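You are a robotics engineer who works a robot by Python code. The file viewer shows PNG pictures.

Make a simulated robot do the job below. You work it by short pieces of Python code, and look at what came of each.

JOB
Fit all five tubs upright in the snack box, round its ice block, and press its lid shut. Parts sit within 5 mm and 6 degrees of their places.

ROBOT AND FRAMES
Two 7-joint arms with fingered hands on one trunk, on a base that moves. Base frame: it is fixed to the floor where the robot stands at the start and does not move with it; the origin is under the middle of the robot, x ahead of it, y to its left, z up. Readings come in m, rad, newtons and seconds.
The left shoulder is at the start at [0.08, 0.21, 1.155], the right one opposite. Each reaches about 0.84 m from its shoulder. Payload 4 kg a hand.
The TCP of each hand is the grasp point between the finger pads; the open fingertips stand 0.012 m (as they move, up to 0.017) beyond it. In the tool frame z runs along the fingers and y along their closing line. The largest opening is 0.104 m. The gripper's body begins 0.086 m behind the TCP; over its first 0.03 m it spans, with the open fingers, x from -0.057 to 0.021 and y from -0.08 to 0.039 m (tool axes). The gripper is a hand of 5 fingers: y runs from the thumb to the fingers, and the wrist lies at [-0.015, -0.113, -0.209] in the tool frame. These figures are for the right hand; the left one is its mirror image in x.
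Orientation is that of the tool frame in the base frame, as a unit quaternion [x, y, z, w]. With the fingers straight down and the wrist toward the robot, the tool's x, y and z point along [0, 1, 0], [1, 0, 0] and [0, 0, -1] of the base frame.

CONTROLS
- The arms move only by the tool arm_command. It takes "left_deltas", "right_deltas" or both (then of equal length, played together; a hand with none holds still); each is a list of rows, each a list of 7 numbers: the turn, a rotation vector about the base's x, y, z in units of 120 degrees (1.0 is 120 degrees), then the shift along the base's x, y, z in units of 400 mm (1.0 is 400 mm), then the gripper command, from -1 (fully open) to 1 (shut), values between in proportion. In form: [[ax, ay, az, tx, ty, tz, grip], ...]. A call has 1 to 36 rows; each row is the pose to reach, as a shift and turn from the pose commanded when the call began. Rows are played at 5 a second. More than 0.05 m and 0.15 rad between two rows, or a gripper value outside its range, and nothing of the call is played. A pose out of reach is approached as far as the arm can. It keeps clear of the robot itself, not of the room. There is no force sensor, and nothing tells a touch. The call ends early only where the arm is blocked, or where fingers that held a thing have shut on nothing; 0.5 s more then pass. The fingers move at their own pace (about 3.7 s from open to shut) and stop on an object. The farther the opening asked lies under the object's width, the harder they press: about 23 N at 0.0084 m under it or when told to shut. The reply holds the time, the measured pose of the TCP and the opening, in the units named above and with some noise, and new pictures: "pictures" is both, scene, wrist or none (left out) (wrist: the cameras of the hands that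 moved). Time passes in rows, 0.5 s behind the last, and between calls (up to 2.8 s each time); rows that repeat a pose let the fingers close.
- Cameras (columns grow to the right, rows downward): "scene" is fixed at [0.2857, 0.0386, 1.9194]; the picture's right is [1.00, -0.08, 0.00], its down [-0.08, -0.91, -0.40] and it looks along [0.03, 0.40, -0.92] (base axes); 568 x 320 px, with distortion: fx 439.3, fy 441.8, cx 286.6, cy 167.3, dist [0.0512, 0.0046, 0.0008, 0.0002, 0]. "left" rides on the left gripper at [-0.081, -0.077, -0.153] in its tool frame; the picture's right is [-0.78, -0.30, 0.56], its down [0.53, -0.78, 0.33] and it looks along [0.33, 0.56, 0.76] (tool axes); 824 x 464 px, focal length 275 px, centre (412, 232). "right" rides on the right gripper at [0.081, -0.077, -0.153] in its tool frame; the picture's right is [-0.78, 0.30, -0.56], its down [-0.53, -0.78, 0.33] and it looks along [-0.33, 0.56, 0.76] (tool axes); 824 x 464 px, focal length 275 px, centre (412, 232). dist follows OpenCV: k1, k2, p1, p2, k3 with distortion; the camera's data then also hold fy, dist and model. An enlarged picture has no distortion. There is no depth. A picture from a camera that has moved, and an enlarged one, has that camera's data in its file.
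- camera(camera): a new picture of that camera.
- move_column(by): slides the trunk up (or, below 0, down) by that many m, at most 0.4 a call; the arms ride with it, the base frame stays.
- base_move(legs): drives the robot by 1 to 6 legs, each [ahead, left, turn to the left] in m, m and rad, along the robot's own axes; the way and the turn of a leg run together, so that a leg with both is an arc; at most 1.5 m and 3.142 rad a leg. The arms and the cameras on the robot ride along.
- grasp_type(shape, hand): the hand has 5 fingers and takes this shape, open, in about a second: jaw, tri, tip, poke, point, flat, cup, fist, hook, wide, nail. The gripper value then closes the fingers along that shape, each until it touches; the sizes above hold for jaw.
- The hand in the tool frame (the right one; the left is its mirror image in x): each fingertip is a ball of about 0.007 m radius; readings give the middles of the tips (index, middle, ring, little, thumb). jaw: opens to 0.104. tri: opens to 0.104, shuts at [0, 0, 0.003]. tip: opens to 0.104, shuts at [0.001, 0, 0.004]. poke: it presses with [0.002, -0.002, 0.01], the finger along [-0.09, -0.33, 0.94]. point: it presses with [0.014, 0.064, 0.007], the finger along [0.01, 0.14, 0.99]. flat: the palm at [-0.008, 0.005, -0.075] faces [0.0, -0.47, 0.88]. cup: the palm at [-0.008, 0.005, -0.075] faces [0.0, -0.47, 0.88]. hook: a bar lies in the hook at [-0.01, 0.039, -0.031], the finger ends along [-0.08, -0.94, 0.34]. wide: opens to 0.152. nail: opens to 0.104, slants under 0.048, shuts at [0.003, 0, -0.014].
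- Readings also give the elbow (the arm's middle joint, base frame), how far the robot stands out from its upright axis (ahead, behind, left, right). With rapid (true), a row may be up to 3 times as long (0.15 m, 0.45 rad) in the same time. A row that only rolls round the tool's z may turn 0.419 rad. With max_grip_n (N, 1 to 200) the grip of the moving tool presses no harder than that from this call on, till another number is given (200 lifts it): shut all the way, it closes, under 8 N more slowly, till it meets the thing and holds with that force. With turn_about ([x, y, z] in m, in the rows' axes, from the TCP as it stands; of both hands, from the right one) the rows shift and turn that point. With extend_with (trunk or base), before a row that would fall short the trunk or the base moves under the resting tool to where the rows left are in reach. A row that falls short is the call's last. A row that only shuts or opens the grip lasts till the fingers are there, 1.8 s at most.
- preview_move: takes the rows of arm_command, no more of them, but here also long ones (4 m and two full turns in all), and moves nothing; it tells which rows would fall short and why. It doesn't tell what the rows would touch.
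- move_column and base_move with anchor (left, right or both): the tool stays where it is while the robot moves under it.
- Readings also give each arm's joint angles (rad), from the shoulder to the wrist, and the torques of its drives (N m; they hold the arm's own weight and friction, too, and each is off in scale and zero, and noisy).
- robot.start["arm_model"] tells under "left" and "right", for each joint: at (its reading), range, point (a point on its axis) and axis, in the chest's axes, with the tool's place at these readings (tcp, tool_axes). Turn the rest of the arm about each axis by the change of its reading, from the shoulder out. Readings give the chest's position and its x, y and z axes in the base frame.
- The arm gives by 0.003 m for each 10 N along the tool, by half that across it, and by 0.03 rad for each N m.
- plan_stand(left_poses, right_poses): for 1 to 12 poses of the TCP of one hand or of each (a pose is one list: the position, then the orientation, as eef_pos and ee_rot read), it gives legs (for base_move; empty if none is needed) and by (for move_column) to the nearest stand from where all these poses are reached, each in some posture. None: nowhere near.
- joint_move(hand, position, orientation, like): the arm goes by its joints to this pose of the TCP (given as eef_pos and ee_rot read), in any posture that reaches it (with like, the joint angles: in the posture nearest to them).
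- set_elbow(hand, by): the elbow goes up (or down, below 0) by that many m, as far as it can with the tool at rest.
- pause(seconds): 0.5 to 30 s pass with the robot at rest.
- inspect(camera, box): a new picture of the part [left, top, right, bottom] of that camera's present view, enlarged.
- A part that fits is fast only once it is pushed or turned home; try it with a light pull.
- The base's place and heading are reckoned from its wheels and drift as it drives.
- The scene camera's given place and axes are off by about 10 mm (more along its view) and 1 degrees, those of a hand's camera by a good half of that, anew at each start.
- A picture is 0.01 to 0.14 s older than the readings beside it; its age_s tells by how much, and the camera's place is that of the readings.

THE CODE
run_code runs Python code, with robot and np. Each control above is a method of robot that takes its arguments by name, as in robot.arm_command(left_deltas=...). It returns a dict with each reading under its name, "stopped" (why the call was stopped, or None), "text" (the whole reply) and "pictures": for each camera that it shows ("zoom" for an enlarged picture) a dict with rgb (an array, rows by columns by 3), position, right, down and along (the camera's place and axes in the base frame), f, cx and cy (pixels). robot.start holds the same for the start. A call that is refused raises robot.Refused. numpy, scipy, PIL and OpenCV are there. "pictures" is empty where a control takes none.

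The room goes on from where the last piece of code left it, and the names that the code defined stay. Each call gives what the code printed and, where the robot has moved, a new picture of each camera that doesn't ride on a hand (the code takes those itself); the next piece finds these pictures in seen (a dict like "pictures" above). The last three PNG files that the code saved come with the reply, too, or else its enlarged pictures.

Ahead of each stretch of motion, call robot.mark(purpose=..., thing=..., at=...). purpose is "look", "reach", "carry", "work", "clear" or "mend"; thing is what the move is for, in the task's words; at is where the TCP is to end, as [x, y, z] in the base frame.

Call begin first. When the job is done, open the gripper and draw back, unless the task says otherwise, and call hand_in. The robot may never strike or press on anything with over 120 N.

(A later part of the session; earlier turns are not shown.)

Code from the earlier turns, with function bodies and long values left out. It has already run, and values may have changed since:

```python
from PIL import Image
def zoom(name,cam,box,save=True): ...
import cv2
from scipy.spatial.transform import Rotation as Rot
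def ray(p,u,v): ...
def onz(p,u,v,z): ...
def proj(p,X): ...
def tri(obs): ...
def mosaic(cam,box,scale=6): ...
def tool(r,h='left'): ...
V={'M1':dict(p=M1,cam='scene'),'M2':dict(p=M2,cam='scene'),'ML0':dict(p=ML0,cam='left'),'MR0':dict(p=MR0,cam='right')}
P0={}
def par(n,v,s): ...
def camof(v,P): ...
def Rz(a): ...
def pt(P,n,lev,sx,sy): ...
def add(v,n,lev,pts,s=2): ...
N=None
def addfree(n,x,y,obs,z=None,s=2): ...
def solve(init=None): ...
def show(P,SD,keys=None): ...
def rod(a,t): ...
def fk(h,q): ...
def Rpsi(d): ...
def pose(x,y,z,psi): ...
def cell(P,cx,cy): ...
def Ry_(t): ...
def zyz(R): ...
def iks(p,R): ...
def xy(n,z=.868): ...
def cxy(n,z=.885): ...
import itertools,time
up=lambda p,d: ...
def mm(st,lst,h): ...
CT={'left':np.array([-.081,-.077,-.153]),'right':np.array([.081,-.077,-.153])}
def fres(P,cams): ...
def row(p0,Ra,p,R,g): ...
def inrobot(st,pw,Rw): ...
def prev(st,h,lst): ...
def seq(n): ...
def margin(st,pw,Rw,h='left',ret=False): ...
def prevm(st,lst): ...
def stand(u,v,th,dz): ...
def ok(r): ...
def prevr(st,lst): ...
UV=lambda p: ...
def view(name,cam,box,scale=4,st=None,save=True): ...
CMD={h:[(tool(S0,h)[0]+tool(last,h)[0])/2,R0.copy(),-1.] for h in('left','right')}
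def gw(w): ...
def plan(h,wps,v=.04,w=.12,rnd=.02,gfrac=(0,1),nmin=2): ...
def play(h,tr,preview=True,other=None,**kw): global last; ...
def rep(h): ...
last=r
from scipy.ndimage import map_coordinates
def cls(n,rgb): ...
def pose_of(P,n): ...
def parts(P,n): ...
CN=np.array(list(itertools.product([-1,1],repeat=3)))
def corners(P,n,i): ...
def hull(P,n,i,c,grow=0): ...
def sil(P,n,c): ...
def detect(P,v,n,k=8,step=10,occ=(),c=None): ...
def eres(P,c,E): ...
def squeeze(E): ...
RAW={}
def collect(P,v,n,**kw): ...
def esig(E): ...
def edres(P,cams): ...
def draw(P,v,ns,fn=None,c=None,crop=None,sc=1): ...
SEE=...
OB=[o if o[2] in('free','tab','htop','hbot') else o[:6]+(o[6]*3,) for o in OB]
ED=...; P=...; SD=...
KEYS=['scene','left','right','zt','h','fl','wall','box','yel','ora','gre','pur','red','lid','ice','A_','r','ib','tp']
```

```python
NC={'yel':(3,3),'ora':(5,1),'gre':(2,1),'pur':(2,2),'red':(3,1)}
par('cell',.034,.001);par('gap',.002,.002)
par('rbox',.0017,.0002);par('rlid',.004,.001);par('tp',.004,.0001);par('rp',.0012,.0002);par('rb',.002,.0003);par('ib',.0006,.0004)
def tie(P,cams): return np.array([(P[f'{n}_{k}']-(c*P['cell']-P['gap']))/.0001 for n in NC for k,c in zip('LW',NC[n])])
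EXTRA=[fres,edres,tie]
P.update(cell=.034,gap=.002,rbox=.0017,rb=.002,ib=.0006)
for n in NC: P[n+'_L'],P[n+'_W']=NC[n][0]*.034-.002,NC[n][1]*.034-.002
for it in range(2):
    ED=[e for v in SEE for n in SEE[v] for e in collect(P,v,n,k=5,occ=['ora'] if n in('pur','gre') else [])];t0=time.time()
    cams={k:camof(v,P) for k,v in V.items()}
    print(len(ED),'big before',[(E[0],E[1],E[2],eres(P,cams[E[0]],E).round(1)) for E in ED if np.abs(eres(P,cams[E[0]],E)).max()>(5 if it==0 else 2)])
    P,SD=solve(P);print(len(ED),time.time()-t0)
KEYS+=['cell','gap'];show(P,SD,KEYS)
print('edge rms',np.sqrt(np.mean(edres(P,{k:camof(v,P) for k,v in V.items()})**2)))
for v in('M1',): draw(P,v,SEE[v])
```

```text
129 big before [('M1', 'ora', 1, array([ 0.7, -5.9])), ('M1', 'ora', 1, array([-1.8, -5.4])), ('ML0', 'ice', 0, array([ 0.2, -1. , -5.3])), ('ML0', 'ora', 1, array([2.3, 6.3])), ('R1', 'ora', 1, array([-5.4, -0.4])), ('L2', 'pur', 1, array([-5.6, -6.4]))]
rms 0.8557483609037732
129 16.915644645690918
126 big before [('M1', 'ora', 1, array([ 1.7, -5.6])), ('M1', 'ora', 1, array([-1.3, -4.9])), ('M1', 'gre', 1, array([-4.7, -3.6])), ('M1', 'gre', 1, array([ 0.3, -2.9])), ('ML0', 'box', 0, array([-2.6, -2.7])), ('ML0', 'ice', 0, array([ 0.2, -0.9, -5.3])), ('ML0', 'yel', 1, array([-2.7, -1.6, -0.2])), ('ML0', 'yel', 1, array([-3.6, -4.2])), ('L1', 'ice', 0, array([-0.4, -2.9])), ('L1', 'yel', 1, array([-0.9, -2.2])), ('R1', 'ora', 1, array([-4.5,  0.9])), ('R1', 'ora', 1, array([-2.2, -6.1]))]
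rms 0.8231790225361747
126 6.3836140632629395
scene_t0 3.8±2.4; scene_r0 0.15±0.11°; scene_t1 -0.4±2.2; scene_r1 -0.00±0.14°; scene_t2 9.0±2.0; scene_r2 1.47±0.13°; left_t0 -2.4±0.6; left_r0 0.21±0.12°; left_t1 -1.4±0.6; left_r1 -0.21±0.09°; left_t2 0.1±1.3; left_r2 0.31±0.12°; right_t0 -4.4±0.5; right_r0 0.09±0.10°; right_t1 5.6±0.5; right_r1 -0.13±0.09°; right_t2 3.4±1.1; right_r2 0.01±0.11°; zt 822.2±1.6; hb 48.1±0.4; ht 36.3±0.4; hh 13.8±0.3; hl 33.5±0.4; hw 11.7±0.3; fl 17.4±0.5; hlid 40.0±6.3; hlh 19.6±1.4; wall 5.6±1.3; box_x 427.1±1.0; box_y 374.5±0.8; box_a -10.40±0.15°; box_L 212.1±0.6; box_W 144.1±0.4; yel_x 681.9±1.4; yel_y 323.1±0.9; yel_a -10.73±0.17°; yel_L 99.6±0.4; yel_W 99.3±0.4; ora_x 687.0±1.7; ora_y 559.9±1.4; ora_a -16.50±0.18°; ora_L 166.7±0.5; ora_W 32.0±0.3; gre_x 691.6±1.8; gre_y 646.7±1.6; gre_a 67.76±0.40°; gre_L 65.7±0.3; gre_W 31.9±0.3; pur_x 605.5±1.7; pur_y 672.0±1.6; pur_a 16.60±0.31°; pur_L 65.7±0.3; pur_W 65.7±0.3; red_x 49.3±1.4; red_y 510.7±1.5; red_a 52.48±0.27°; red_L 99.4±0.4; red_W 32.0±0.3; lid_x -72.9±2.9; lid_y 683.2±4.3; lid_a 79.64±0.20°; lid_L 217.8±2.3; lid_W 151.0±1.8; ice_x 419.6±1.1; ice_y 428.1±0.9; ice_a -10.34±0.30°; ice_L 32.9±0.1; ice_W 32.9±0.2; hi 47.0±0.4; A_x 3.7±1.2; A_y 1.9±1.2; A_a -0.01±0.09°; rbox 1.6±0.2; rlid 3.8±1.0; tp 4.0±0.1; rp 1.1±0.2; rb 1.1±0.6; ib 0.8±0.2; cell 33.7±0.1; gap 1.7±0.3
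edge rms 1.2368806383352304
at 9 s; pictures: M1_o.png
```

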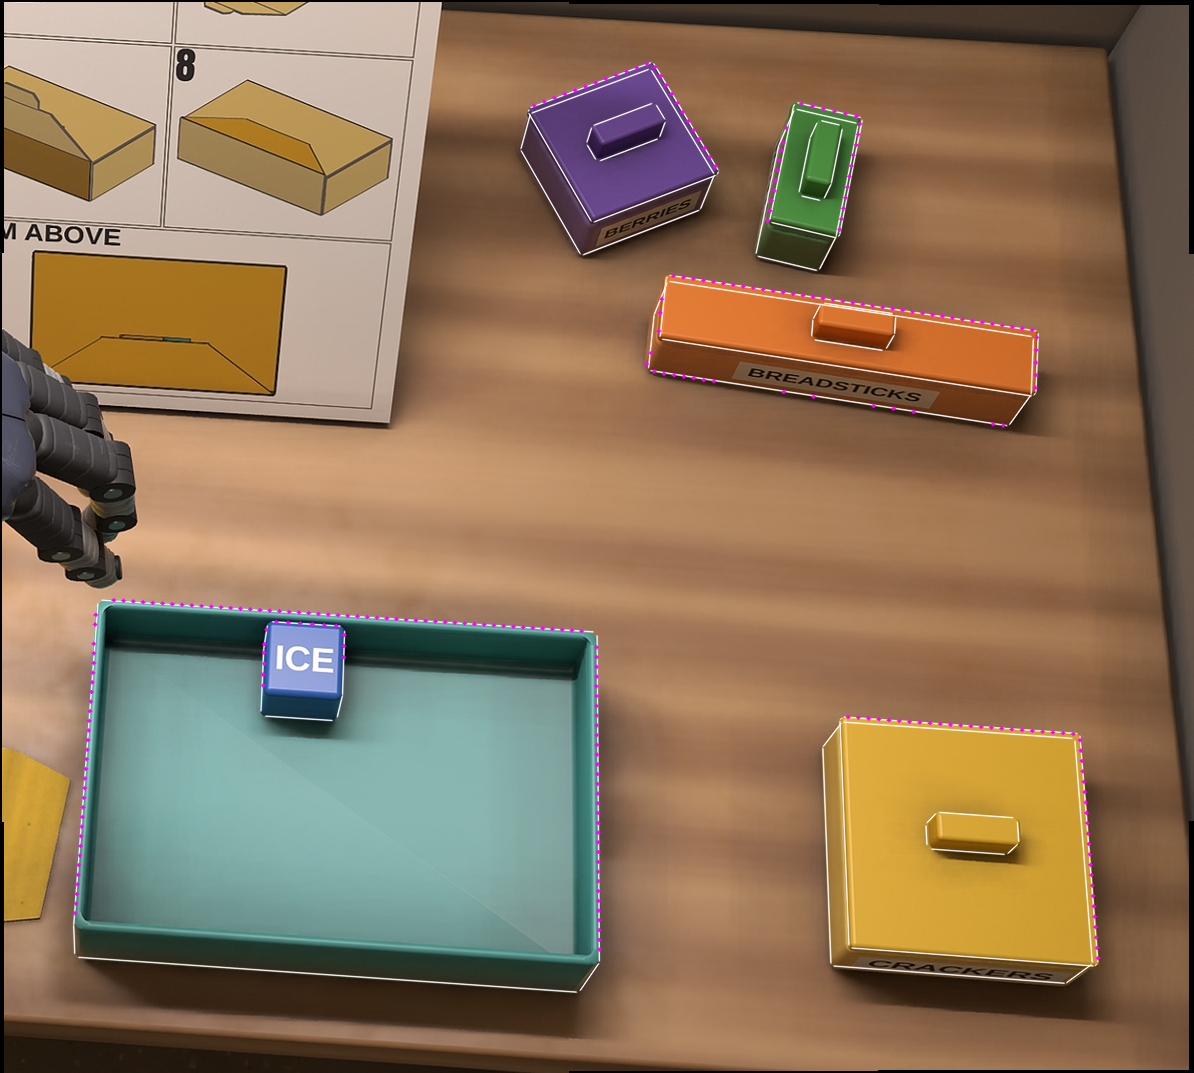

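```python
def isbot(E): return CN[E[3]][2]<0 and CN[E[4]][2]<0
def tie2(P,cams): return np.array([(P['box_L']-P['box_W']-2*P['cell'])/.0001,(P['ice_a']-P['box_a'])/.001])
EXTRA=[fres,edres,tie,tie2]
def good(e): return not((isbot(e) or (e[1]=='ora' and e[2]==1)) and e[1]!='ice')
ED=[e for v in SEE for n in SEE[v] for e in collect(P,v,n,k=4,occ=['ora'] if n in('pur','gre') else []) if good(e)]
OB=[o[:6]+(3,) if o[2]=='bot' else o for o in OB]
P,SD=solve(P);show(P,SD,KEYS)
print('edge rms',np.sqrt(np.mean(edres(P,{k:camof(v,P) for k,v in V.items()})**2)))
def inbox(P,X,b='box'): t,R=pose_of(P,b);return R.T@(X-t)
print('ice in box',inbox(P,pose_of(P,'ice')[0]))
def rect(P,v,z,ext=(-.115,.115,-.08,.08),s=6,c=None,b='box'):
    c=c or camof(V[v],P);t,R=pose_of(P,b)
    xs=np.arange(ext[0],ext[1],.001/s);ys=np.arange(ext[3],ext[2],-.001/s);G=np.stack(list(np.meshgrid(xs,ys))+[np.full((len(ys),len(xs)),z)],-1)
    uv=proj(c,G.reshape(-1,3)@R.T+t).reshape(len(ys),len(xs),2).astype(np.float32)
    return cv2.remap(c['rgb'],uv[...,0],uv[...,1],cv2.INTER_CUBIC)
a=rect(P,'L2',P['hb']-.001);b=rect(P,'R2',P['hb']-.001)
Image.fromarray(a).save('a.png');Image.fromarray(b).save('b.png')
```

```text
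rms 0.7224121283115595
scene_t0 1.1±2.4; scene_r0 0.09±0.11°; scene_t1 -1.3±2.2; scene_r1 0.16±0.13°; scene_t2 10.0±2.0; scene_r2 1.42±0.13°; left_t0 -2.4±0.6; left_r0 0.26±0.12°; left_t1 -1.2±0.6; left_r1 -0.23±0.09°; left_t2 0.8±1.3; left_r2 0.27±0.11°; right_t0 -4.4±0.5; right_r0 0.05±0.10°; right_t1 5.5±0.5; right_r1 -0.11±0.09°; right_t2 3.5±1.1; right_r2 0.02±0.11°; zt 821.7±1.5; hb 48.4±0.4; ht 36.3±0.4; hh 13.6±0.3; hl 33.5±0.3; hw 11.6±0.3; fl 17.6±0.5; hlid 41.0±1.9; hlh 19.1±1.2; wall 5.6±1.3; box_x 427.4±1.0; box_y 374.5±0.8; box_a -10.38±0.14°; box_L 212.0±0.6; box_W 144.1±0.4; yel_x 682.7±1.4; yel_y 323.2±0.9; yel_a -10.65±0.17°; yel_L 99.5±0.3; yel_W 99.4±0.3; ora_x 687.2±1.7; ora_y 560.6±1.4; ora_a -16.37±0.18°; ora_L 167.4±0.5; ora_W 31.4±0.3; gre_x 692.1±1.8; gre_y 647.0±1.6; gre_a 67.82±0.36°; gre_L 65.4±0.3; gre_W 31.4±0.3; pur_x 606.0±1.7; pur_y 672.2±1.6; pur_a 16.69±0.30°; pur_L 65.4±0.3; pur_W 65.4±0.3; red_x 49.8±1.4; red_y 510.4±1.5; red_a 52.45±0.27°; red_L 99.4±0.3; red_W 31.4±0.3; lid_x -71.8±2.0; lid_y 682.1±2.2; lid_a 79.66±0.20°; lid_L 216.5±1.5; lid_W 149.3±1.3; ice_x 420.0±1.1; ice_y 428.0±0.9; ice_a -10.38±0.15°; ice_L 32.9±0.1; ice_W 33.0±0.2; hi 47.3±0.4; A_x 3.8±1.1; A_y 1.5±1.2; A_a 0.03±0.09°; rbox 1.6±0.2; rlid 3.6±1.0; tp 4.0±0.1; rp 1.1±0.2; rb 1.6±0.4; ib 0.5±0.2; cell 34.0±0.1; gap 2.6±0.3
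edge rms 1.0180675385967388
ice in box [-0.0169  0.0513  0.    ]
at 9 s; pictures: a.png, b.png
```

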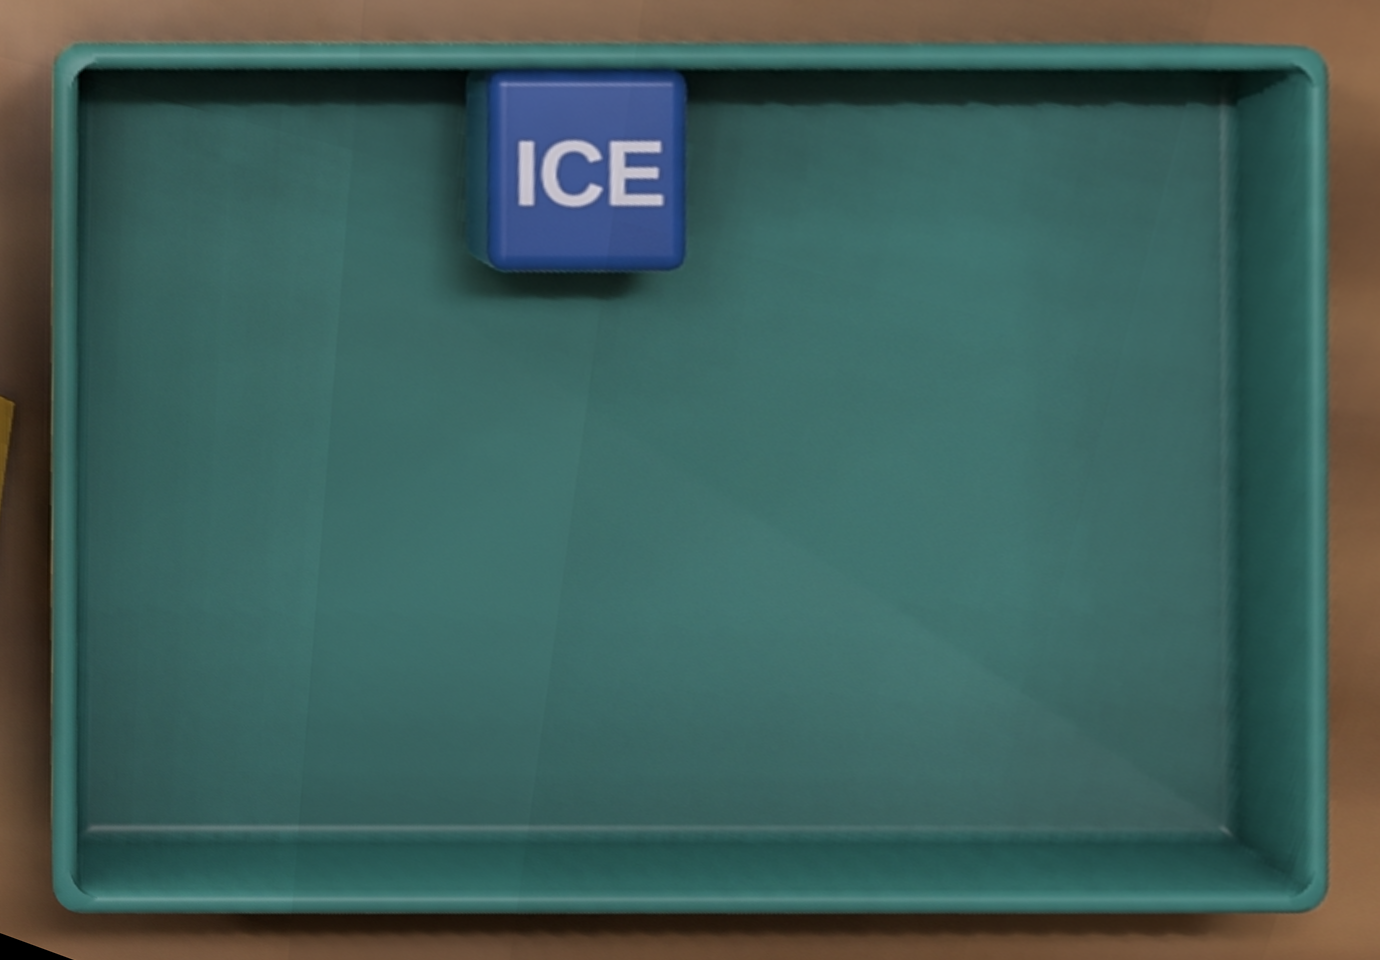

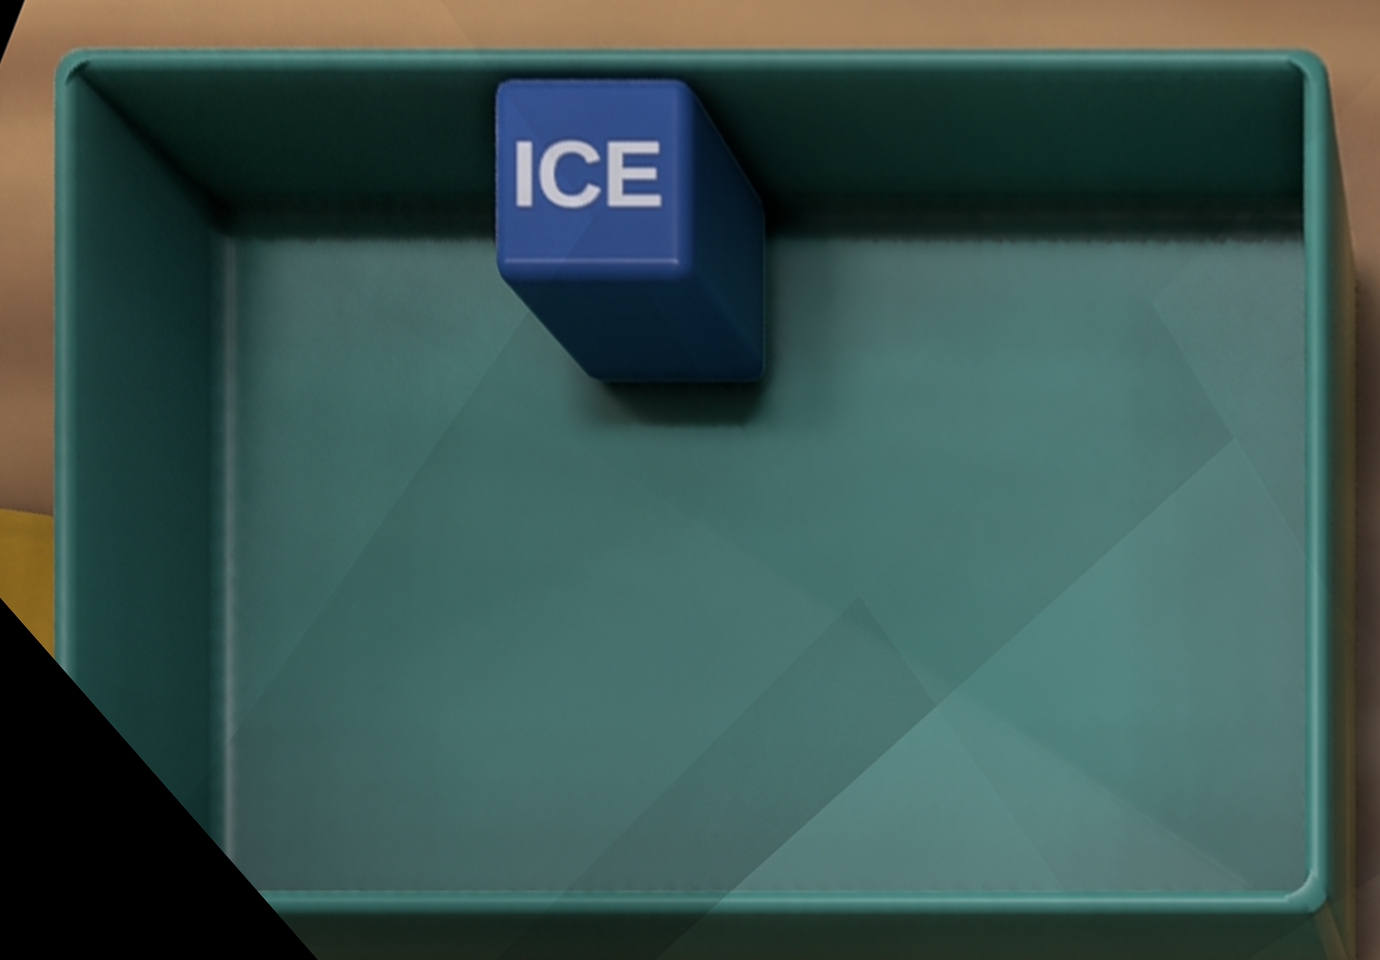

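```python
ST='A'
def w2r(p,R=None):
    Q=Rz(-P[ST+'_a']);p=Q@(np.array(p)-[P[ST+'_x'],P[ST+'_y'],0]);return p if R is None else (p,Q@R)
def r2w(p,R=None):
    Q=Rz(P[ST+'_a']);p=Q@np.array(p)+[P[ST+'_x'],P[ST+'_y'],0];return p if R is None else (p,Q@R)
for h,v,s in(('left','L2',10.07),('right','R2',79.47)):
    R=Rpsi(s);a=tool(last,h)[0];b=V[v]['p']['position']-R@CT[h];print(h,a,b);CMD[h][0]=(a+b)/2;CMD[h][1]=R
def grasp_pose(n,dpsi=90):
    return w2r([P[n+'_x'],P[n+'_y'],P['zt']+P['ht']+.0125],Rpsi(np.degrees(P[n+'_a'])+dpsi))
g,Rg=grasp_pose('yel');print(g)
robot.mark(purpose='reach',thing='crackers tub',at=g.tolist())
play('right',plan('right',[(up(g,.05),Rg,gw(.032)),(up(g,.022),Rg,gw(.03))],v=.035))
view('R3','right',[270,170,520,400],4,'A')
view('L3','left',[550,60,690,190],6,'A')
p=robot.camera(camera='right')['pictures']['right'];Image.fromarray(p['rgb']).save('right.png')
```

```text
left [0.3893 0.5625 1.2438] [0.3914 0.5636 1.2453]
right [0.6271 0.2567 1.0106] [0.6259 0.2563 1.0097]
[0.6791 0.3213 0.8705]
right t 11.1 cmd [0.6791 0.3213 0.8925] err mm [ 0.3  0.2 -0.3] deg [-0.22  0.14  0.12] w 0.0309 
  q [-0.714, 0.654, 0.457, 0.923, 0.255, -1.127, -0.988] tq [1.07, 12.34, -0.04, 5.99, 0.65, 0.63, -0.05] elb [0.413, 0.0571, 1.0982] chest [0.1977, 0.1163, 1.3441]
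at 11 s; pictures: scene, R3.png, L3.png, right.png
```

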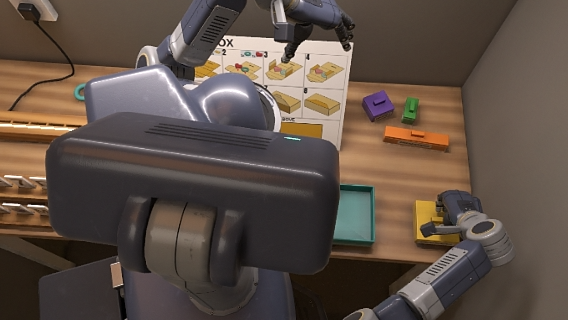

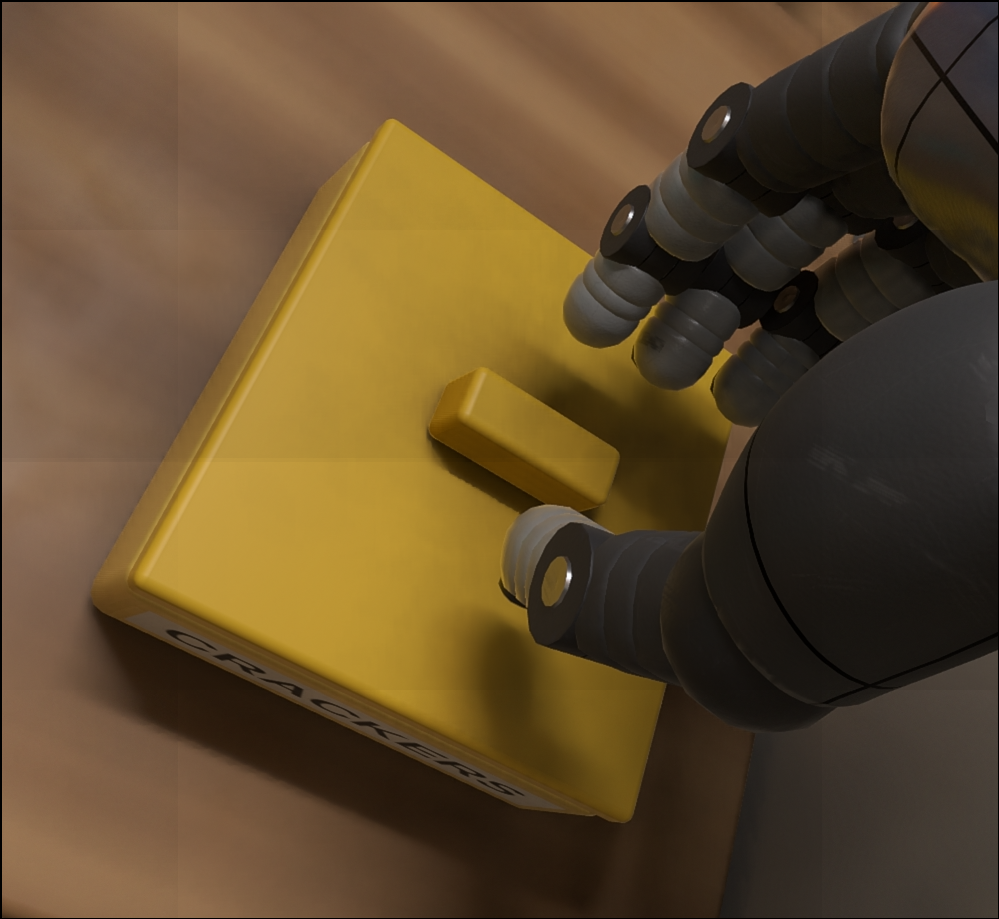

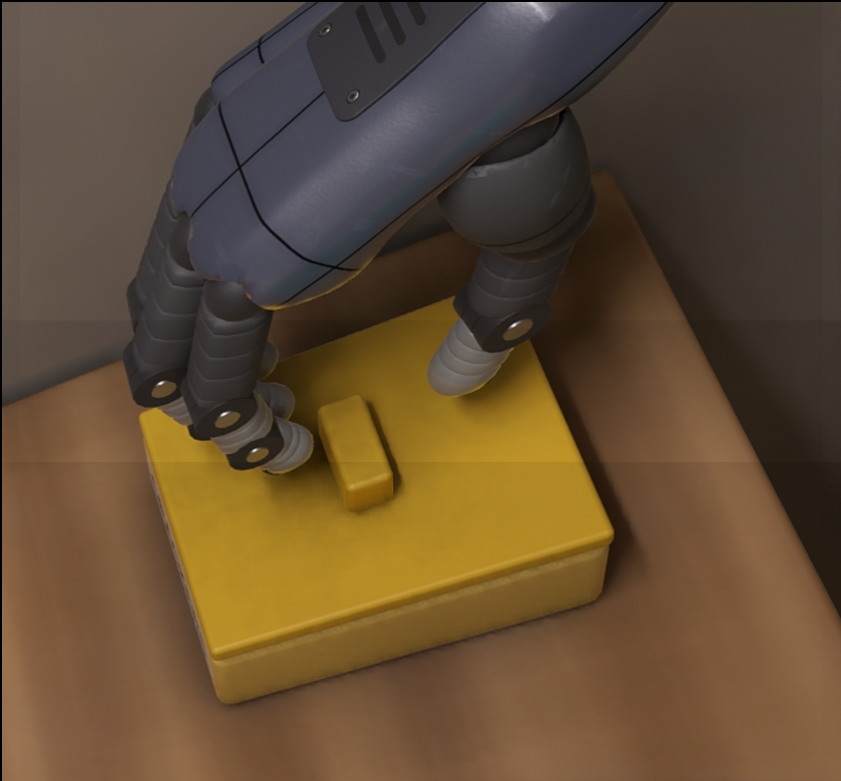

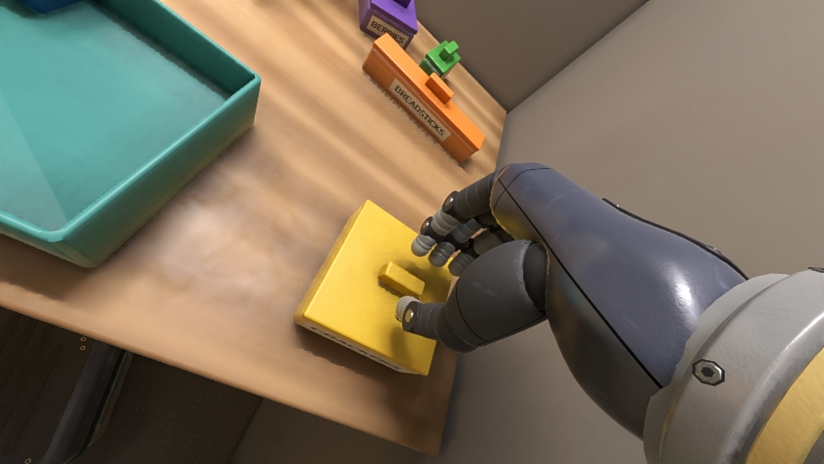

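```python
def subview(name,base,box,scale=3):
    m=mosaic(V[base]['cam'],box,scale);V[name]={**V[base],'p':m};return m
subview('R3b','R3',[0,0,500,280],3)
P={**P0,**P}
def addviews(d,k=8):
    global ED,P,SD
    SEE.update(d)
    for kk in(k,4):
        ED=[e for e in ED if e[0] not in d]+[e for v in d for n in d[v] for e in collect(P,v,n,k=kk,occ=['ora'] if n in('pur','gre') and 'ora' in d[v] else []) if good(e)]
        P,SD=solve(P)
add('R3','yel','htop',[(484,364),(622,453),(606,505),(463,415)],4);add('L3','yel','htop',[(345,488),(317,405),(359,394),(392,474)],4)
add('L3','yel','bot',[(221,706),N,N,(603,599)],3)
addviews({'R3':['yel'],'R3b':['box','ora','gre'],'L3':['yel']})
show(P,SD,KEYS+['R3','L3'])
cR=camof(V['R3'],P);cL=camof(V['L3'],P)
for nm,a,b in[('idx tip',(600,311),(291,447)),('idx pin',(624,217),(256,455)),('idx pin2',(717,123),(224,419)),('thumb',(545,550),(451,372)),('th pin',(557,581),(516,329))]:
    X,e=tri([(cR,*a),(cL,*b)]);print(nm,(inbox(P,X,'yel')*1000).round(1),round(e[0]*1000,1))
p,R=r2w(*CMD['right'][:2])
for t in last['right_fingertips']: print((inbox(P,p+R@t,'yel')*1000).round(1),proj(cR,p+R@t),proj(cL,p+R@t))
draw(P,'R3',['yel'])
```

```text
rms 0.7971245949340523
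rms 0.8203045098399263
scene_t0 0.5±2.3; scene_r0 0.16±0.11°; scene_t1 -0.0±2.2; scene_r1 0.17±0.13°; scene_t2 9.9±1.9; scene_r2 1.41±0.13°; left_t0 -2.0±0.6; left_r0 0.20±0.11°; left_t1 -1.3±0.6; left_r1 -0.32±0.09°; left_t2 0.6±1.2; left_r2 0.29±0.11°; right_t0 -4.6±0.5; right_r0 0.01±0.09°; right_t1 5.3±0.5; right_r1 -0.08±0.08°; right_t2 2.9±1.1; right_r2 0.03±0.11°; zt 822.0±1.3; hb 48.4±0.4; ht 36.3±0.4; hh 13.9±0.2; hl 33.4±0.3; hw 11.4±0.3; fl 17.7±0.5; hlid 41.0±1.9; hlh 19.0±1.2; wall 5.6±1.3; box_x 427.2±1.0; box_y 374.5±0.7; box_a -10.39±0.14°; box_L 212.0±0.5; box_W 144.0±0.4; yel_x 682.3±1.2; yel_y 323.3±0.9; yel_a -10.73±0.15°; yel_L 99.5±0.3; yel_W 99.4±0.3; ora_x 687.2±1.5; ora_y 560.8±1.3; ora_a -16.38±0.18°; ora_L 167.4±0.4; ora_W 31.3±0.3; gre_x 692.0±1.6; gre_y 647.3±1.5; gre_a 68.64±0.27°; gre_L 65.3±0.3; gre_W 31.1±0.2; pur_x 606.0±1.6; pur_y 672.5±1.4; pur_a 16.69±0.30°; pur_L 65.3±0.3; pur_W 65.3±0.3; red_x 49.7±1.4; red_y 510.5±1.3; red_a 52.49±0.27°; red_L 99.4±0.3; red_W 31.3±0.3; lid_x -72.0±2.0; lid_y 682.1±2.1; lid_a 79.69±0.20°; lid_L 216.6±1.5; lid_W 149.3±1.3; ice_x 419.8±1.0; ice_y 428.0±0.8; ice_a -10.39±0.15°; ice_L 32.9±0.1; ice_W 32.9±0.2; hi 47.3±0.4; A_x 3.5±1.0; A_y 1.6±1.1; A_a 0.01±0.08°; rbox 1.6±0.2; rlid 3.5±1.0; tp 4.0±0.1; rp 1.1±0.2; rb 1.2±0.5; ib 0.8±0.1; cell 34.0±0.1; gap 2.8±0.3; R3_t0 0.2±0.5; R3_r0 -0.06±0.06°; R3_t1 -0.9±0.6; R3_r1 0.00±0.07°; R3_t2 0.4±0.5; R3_r2 -0.06±0.06°; L3_t0 -0.2±0.6; L3_r0 0.11±0.08°; L3_t1 0.6±0.7; L3_r1 0.05±0.07°; L3_t2 -0.2±0.6; L3_r2 0.08±0.08°
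idx tip [-6.3 17.6 66.8] 0.3
idx pin [-14.2  27.7  79.7] 0.2
idx pin2 [-16.   34.6 103.7] 0.1
thumb [  0.7 -24.2  64.5] 0.6
th pin [ -8.4 -35.8  86.6] 0.2
[-5.6 20.5 66. ] [[603.4994 300.7004]] [[278.5032 449.8972]]
[11.6 20.1 66.7] [[677.0491 350.6007]] [[265.0379 404.6137]]
[27.1 23.4 69.6] [[752.7462 373.6914]] [[238.6653 365.3303]]
[43.6 23.8 82.9] [[867.7787 398.9366]] [[220.0054 298.2192]]
[  0.9 -23.   67.6] [[563.2474 542.0439]] [[447.5349 367.9689]]
at 11 s; pictures: R3_o.png
```

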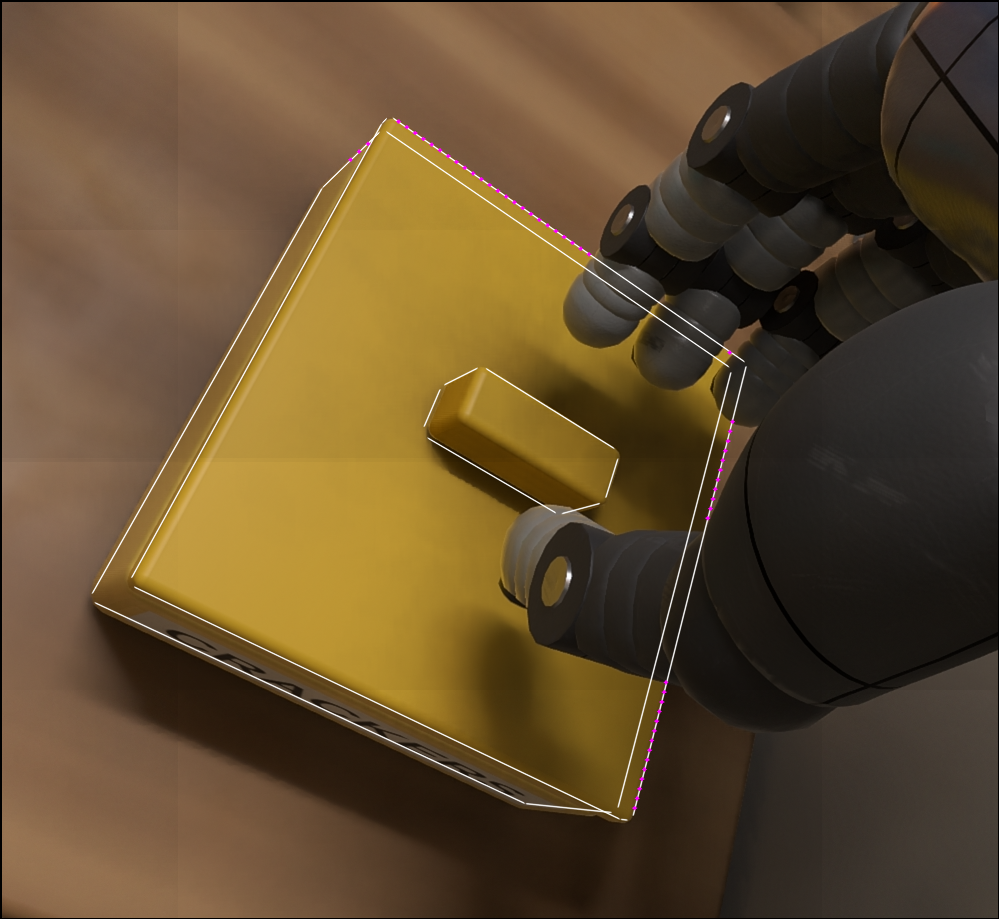

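```python
g,Rg=grasp_pose('yel');g=g+Rg@np.array([0,.001,0])
robot.mark(purpose='reach',thing='crackers tub',at=g.tolist())
tr=plan('right',[(g,Rg,gw(.024))],v=.012)
play('right',tr+[(g,Rg,1.)],max_grip_n=20)
print(last['right_fingertips'])
view('R4','right',[260,160,520,420],4,'A')
view('L4','left',[550,60,690,190],6,'A')
```

```text
right t 13.7 cmd [0.6791 0.3226 0.8708] err mm [-0.2  0.1  1. ] deg [0.   0.   0.19] w 0.0066 
  q [-0.703, 0.653, 0.457, 0.85, 0.271, -1.059, -1.023] tq [1.09, 12.56, 0.13, 5.49, 0.59, 0.5, -0.07] elb [0.4093, 0.0546, 1.0977] chest [0.1976, 0.1164, 1.3441]
[[0.0058, 0.0103, 0.0037], [-0.011, 0.0096, 0.0044], [-0.0267, 0.005, -0.0001], [-0.0435, 0.006, -0.0121], [-0.0004, -0.0107, 0.0019]]
at 14 s; pictures: scene, R4.png, L4.png
```

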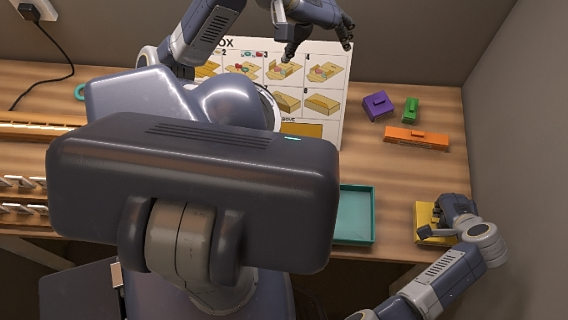

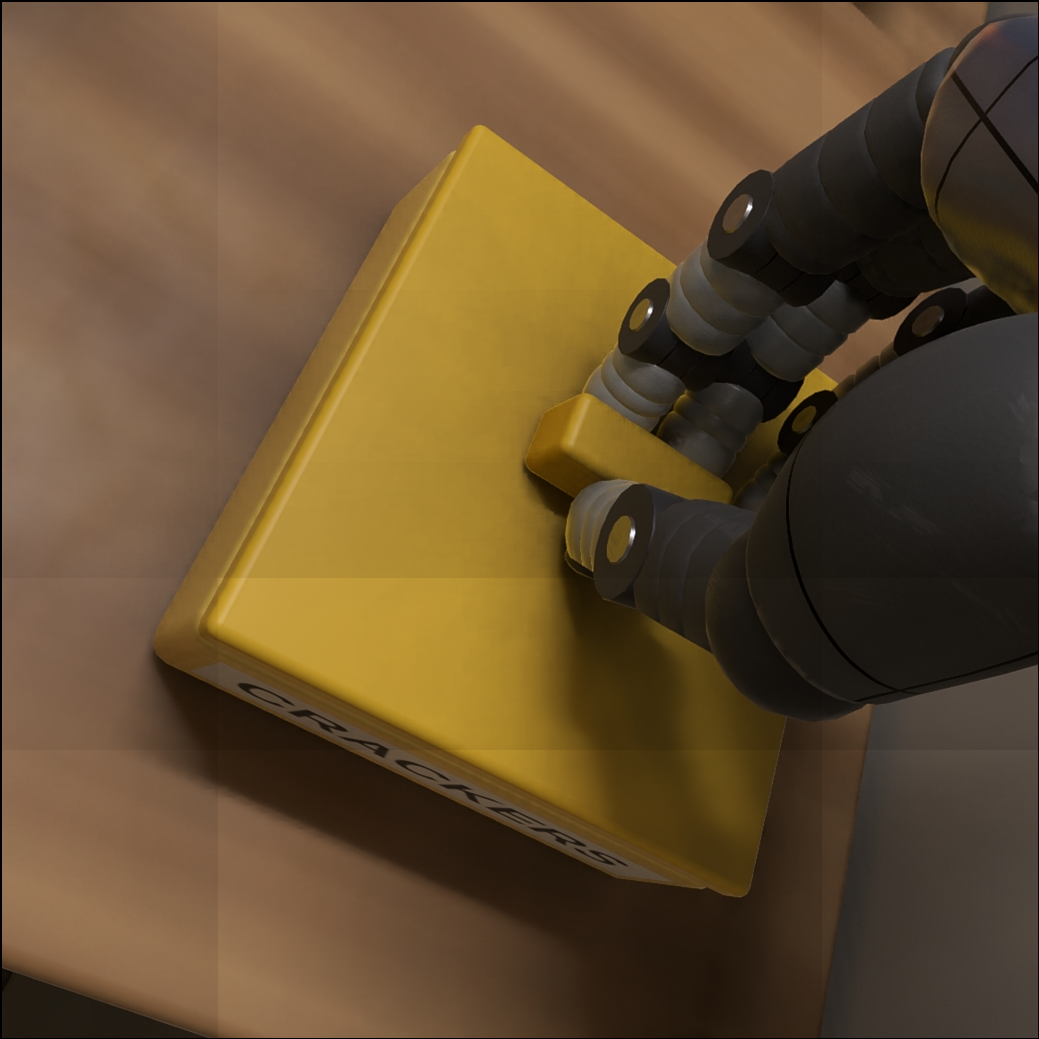

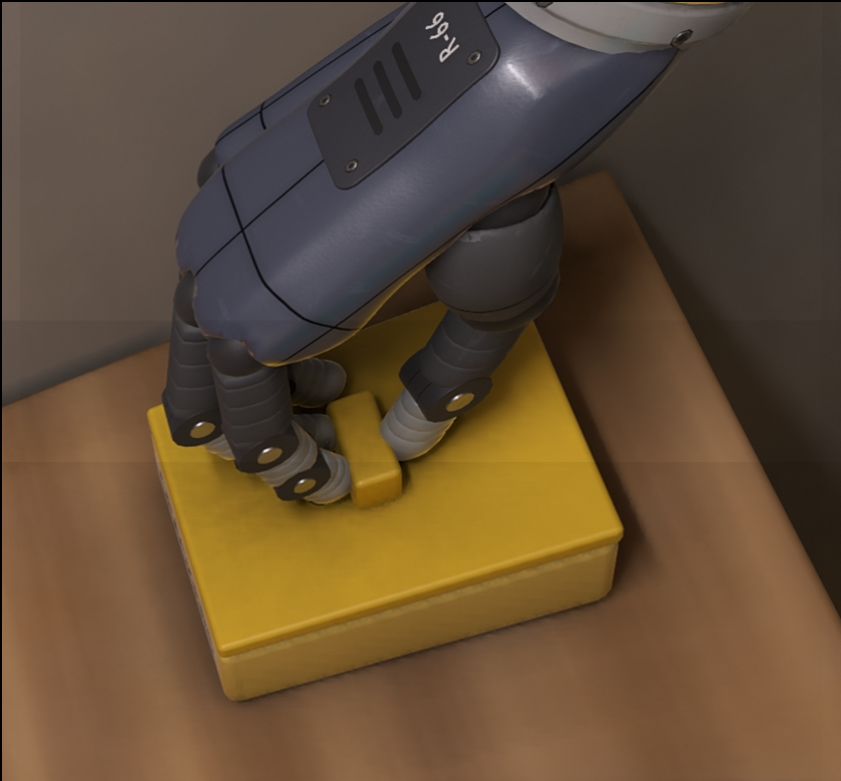

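```python
def boxpt(x,y,z): t,R=pose_of(P,'box');return t+R@np.array([x,y,z])
HG=g[2]-P['zt']
tp,Rp=w2r(boxpt(.051,.017+.003,P['hb']+.010+HG),Rpsi(np.degrees(P['box_a'])+90))
robot.mark(purpose='carry',thing='crackers tub',at=(tp-[0,0,.041]).tolist())
play('right',plan('right',[(up(g,.045),Rg,1),(up(g,.073)+[-.05,.01,0],Rg,1),(np.r_[tp[:2]+[.04,-.01],g[2]+.073],Rp,1),(tp,Rp,1)],v=.03))
print(last['right_fingertips'])
view('R5','right',[150,90,540,430],3,'A')
view('L5','left',[560,150,790,370],5,'A')
p=robot.camera(camera='right')['pictures']['right'];Image.fromarray(p['rgb']).save('right.png')
```

```text
right t 15.3 cmd [0.4775 0.3834 0.9292] err mm [107.2 -34.3  17.6] deg [-0.25 -0.21 -0.15] w 0.0001 
  q [-0.969, 0.506, 0.419, 1.316, 0.188, -1.264, -0.675] tq [1.85, 11.58, 0.29, 5.59, 0.52, 0.65, -0.11] elb [0.3564, 0.0437, 1.0729] chest [0.1953, 0.1171, 1.3461]
STOPPED time_s: 15.3
left_eef_pos: [0.3892, 0.5616, 1.2452]
left_ee_rot: [0.642, 0.766, -0.001, 0.001]
left_gripper_width: 0.1036
left_shape: jaw
left_fingertips: [[-0.0057, 0.0576, 0.0024], [0.0109, 0.0583, 0.0034], [0.0277, 0.0603, 0.0009], [0.0427, 0.0561, -0.0188], [-0.0003, -0.0592, 0.0016]]
left_joint angles: [-1.253, -1.159, 2.47, 2.157, 1.602, -1.888, 0.077]
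left_joint torques: [-0.08, -8.49, 2.48, -0.38, -0.03, 1.03, -0.07]
left_elbow: [0.0996, 0.5651, 1.2118]
right_eef_pos: [0.5847, 0.3491, 0.9468]
right_ee_rot: [0.092, 0.996, -0.002, 0.002]
right_gripper_width: 0.0001
right_shape: jaw
right_fingertips: [[0.0054, 0.0038, 0.005], [-0.0109, 0.003, 0.0029], [-0.027, 0.0031, -0.0004], [-0.0435, 0.006, -0.0121], [0.0, -0.0038, 0.002]]
right_joint angles: [-0.969, 0.506, 0.419, 1.316, 0.188, -1.264, -0.675]
right_joint torques: [1.85, 11.58, 0.29, 5.59, 0.52, 0.65, -0.11]
right_elbow: [0.3564, 0.0437, 1.0729]
right joints allow a turn about the tool's z of: [2.443, -1.571]
trunk travel left (down, up): [-0.72, 0.12]
robot x, y, heading: [0.1909, 0.1168, 0.174]
stands out: [0.488, 0.27, 0.524, 0.297]
chest position: [0.1953, 0.1171, 1.3461]
chest axes: [[0.9845, 0.1752, -0.0007], [-0.1752, 0.9845, -0.0019], [0.0004, 0.002, 1.0]]
stopped in row 7 (right hand): the held thing left the tool; the commanded pose is now the measured one
[[0.0054, 0.0038, 0.005], [-0.0109, 0.003, 0.0029], [-0.027, 0.0031, -0.0004], [-0.0435, 0.006, -0.0121], [0.0, -0.0038, 0.002]]
at 15 s; pictures: scene, R5.png, L5.png, right.png
```

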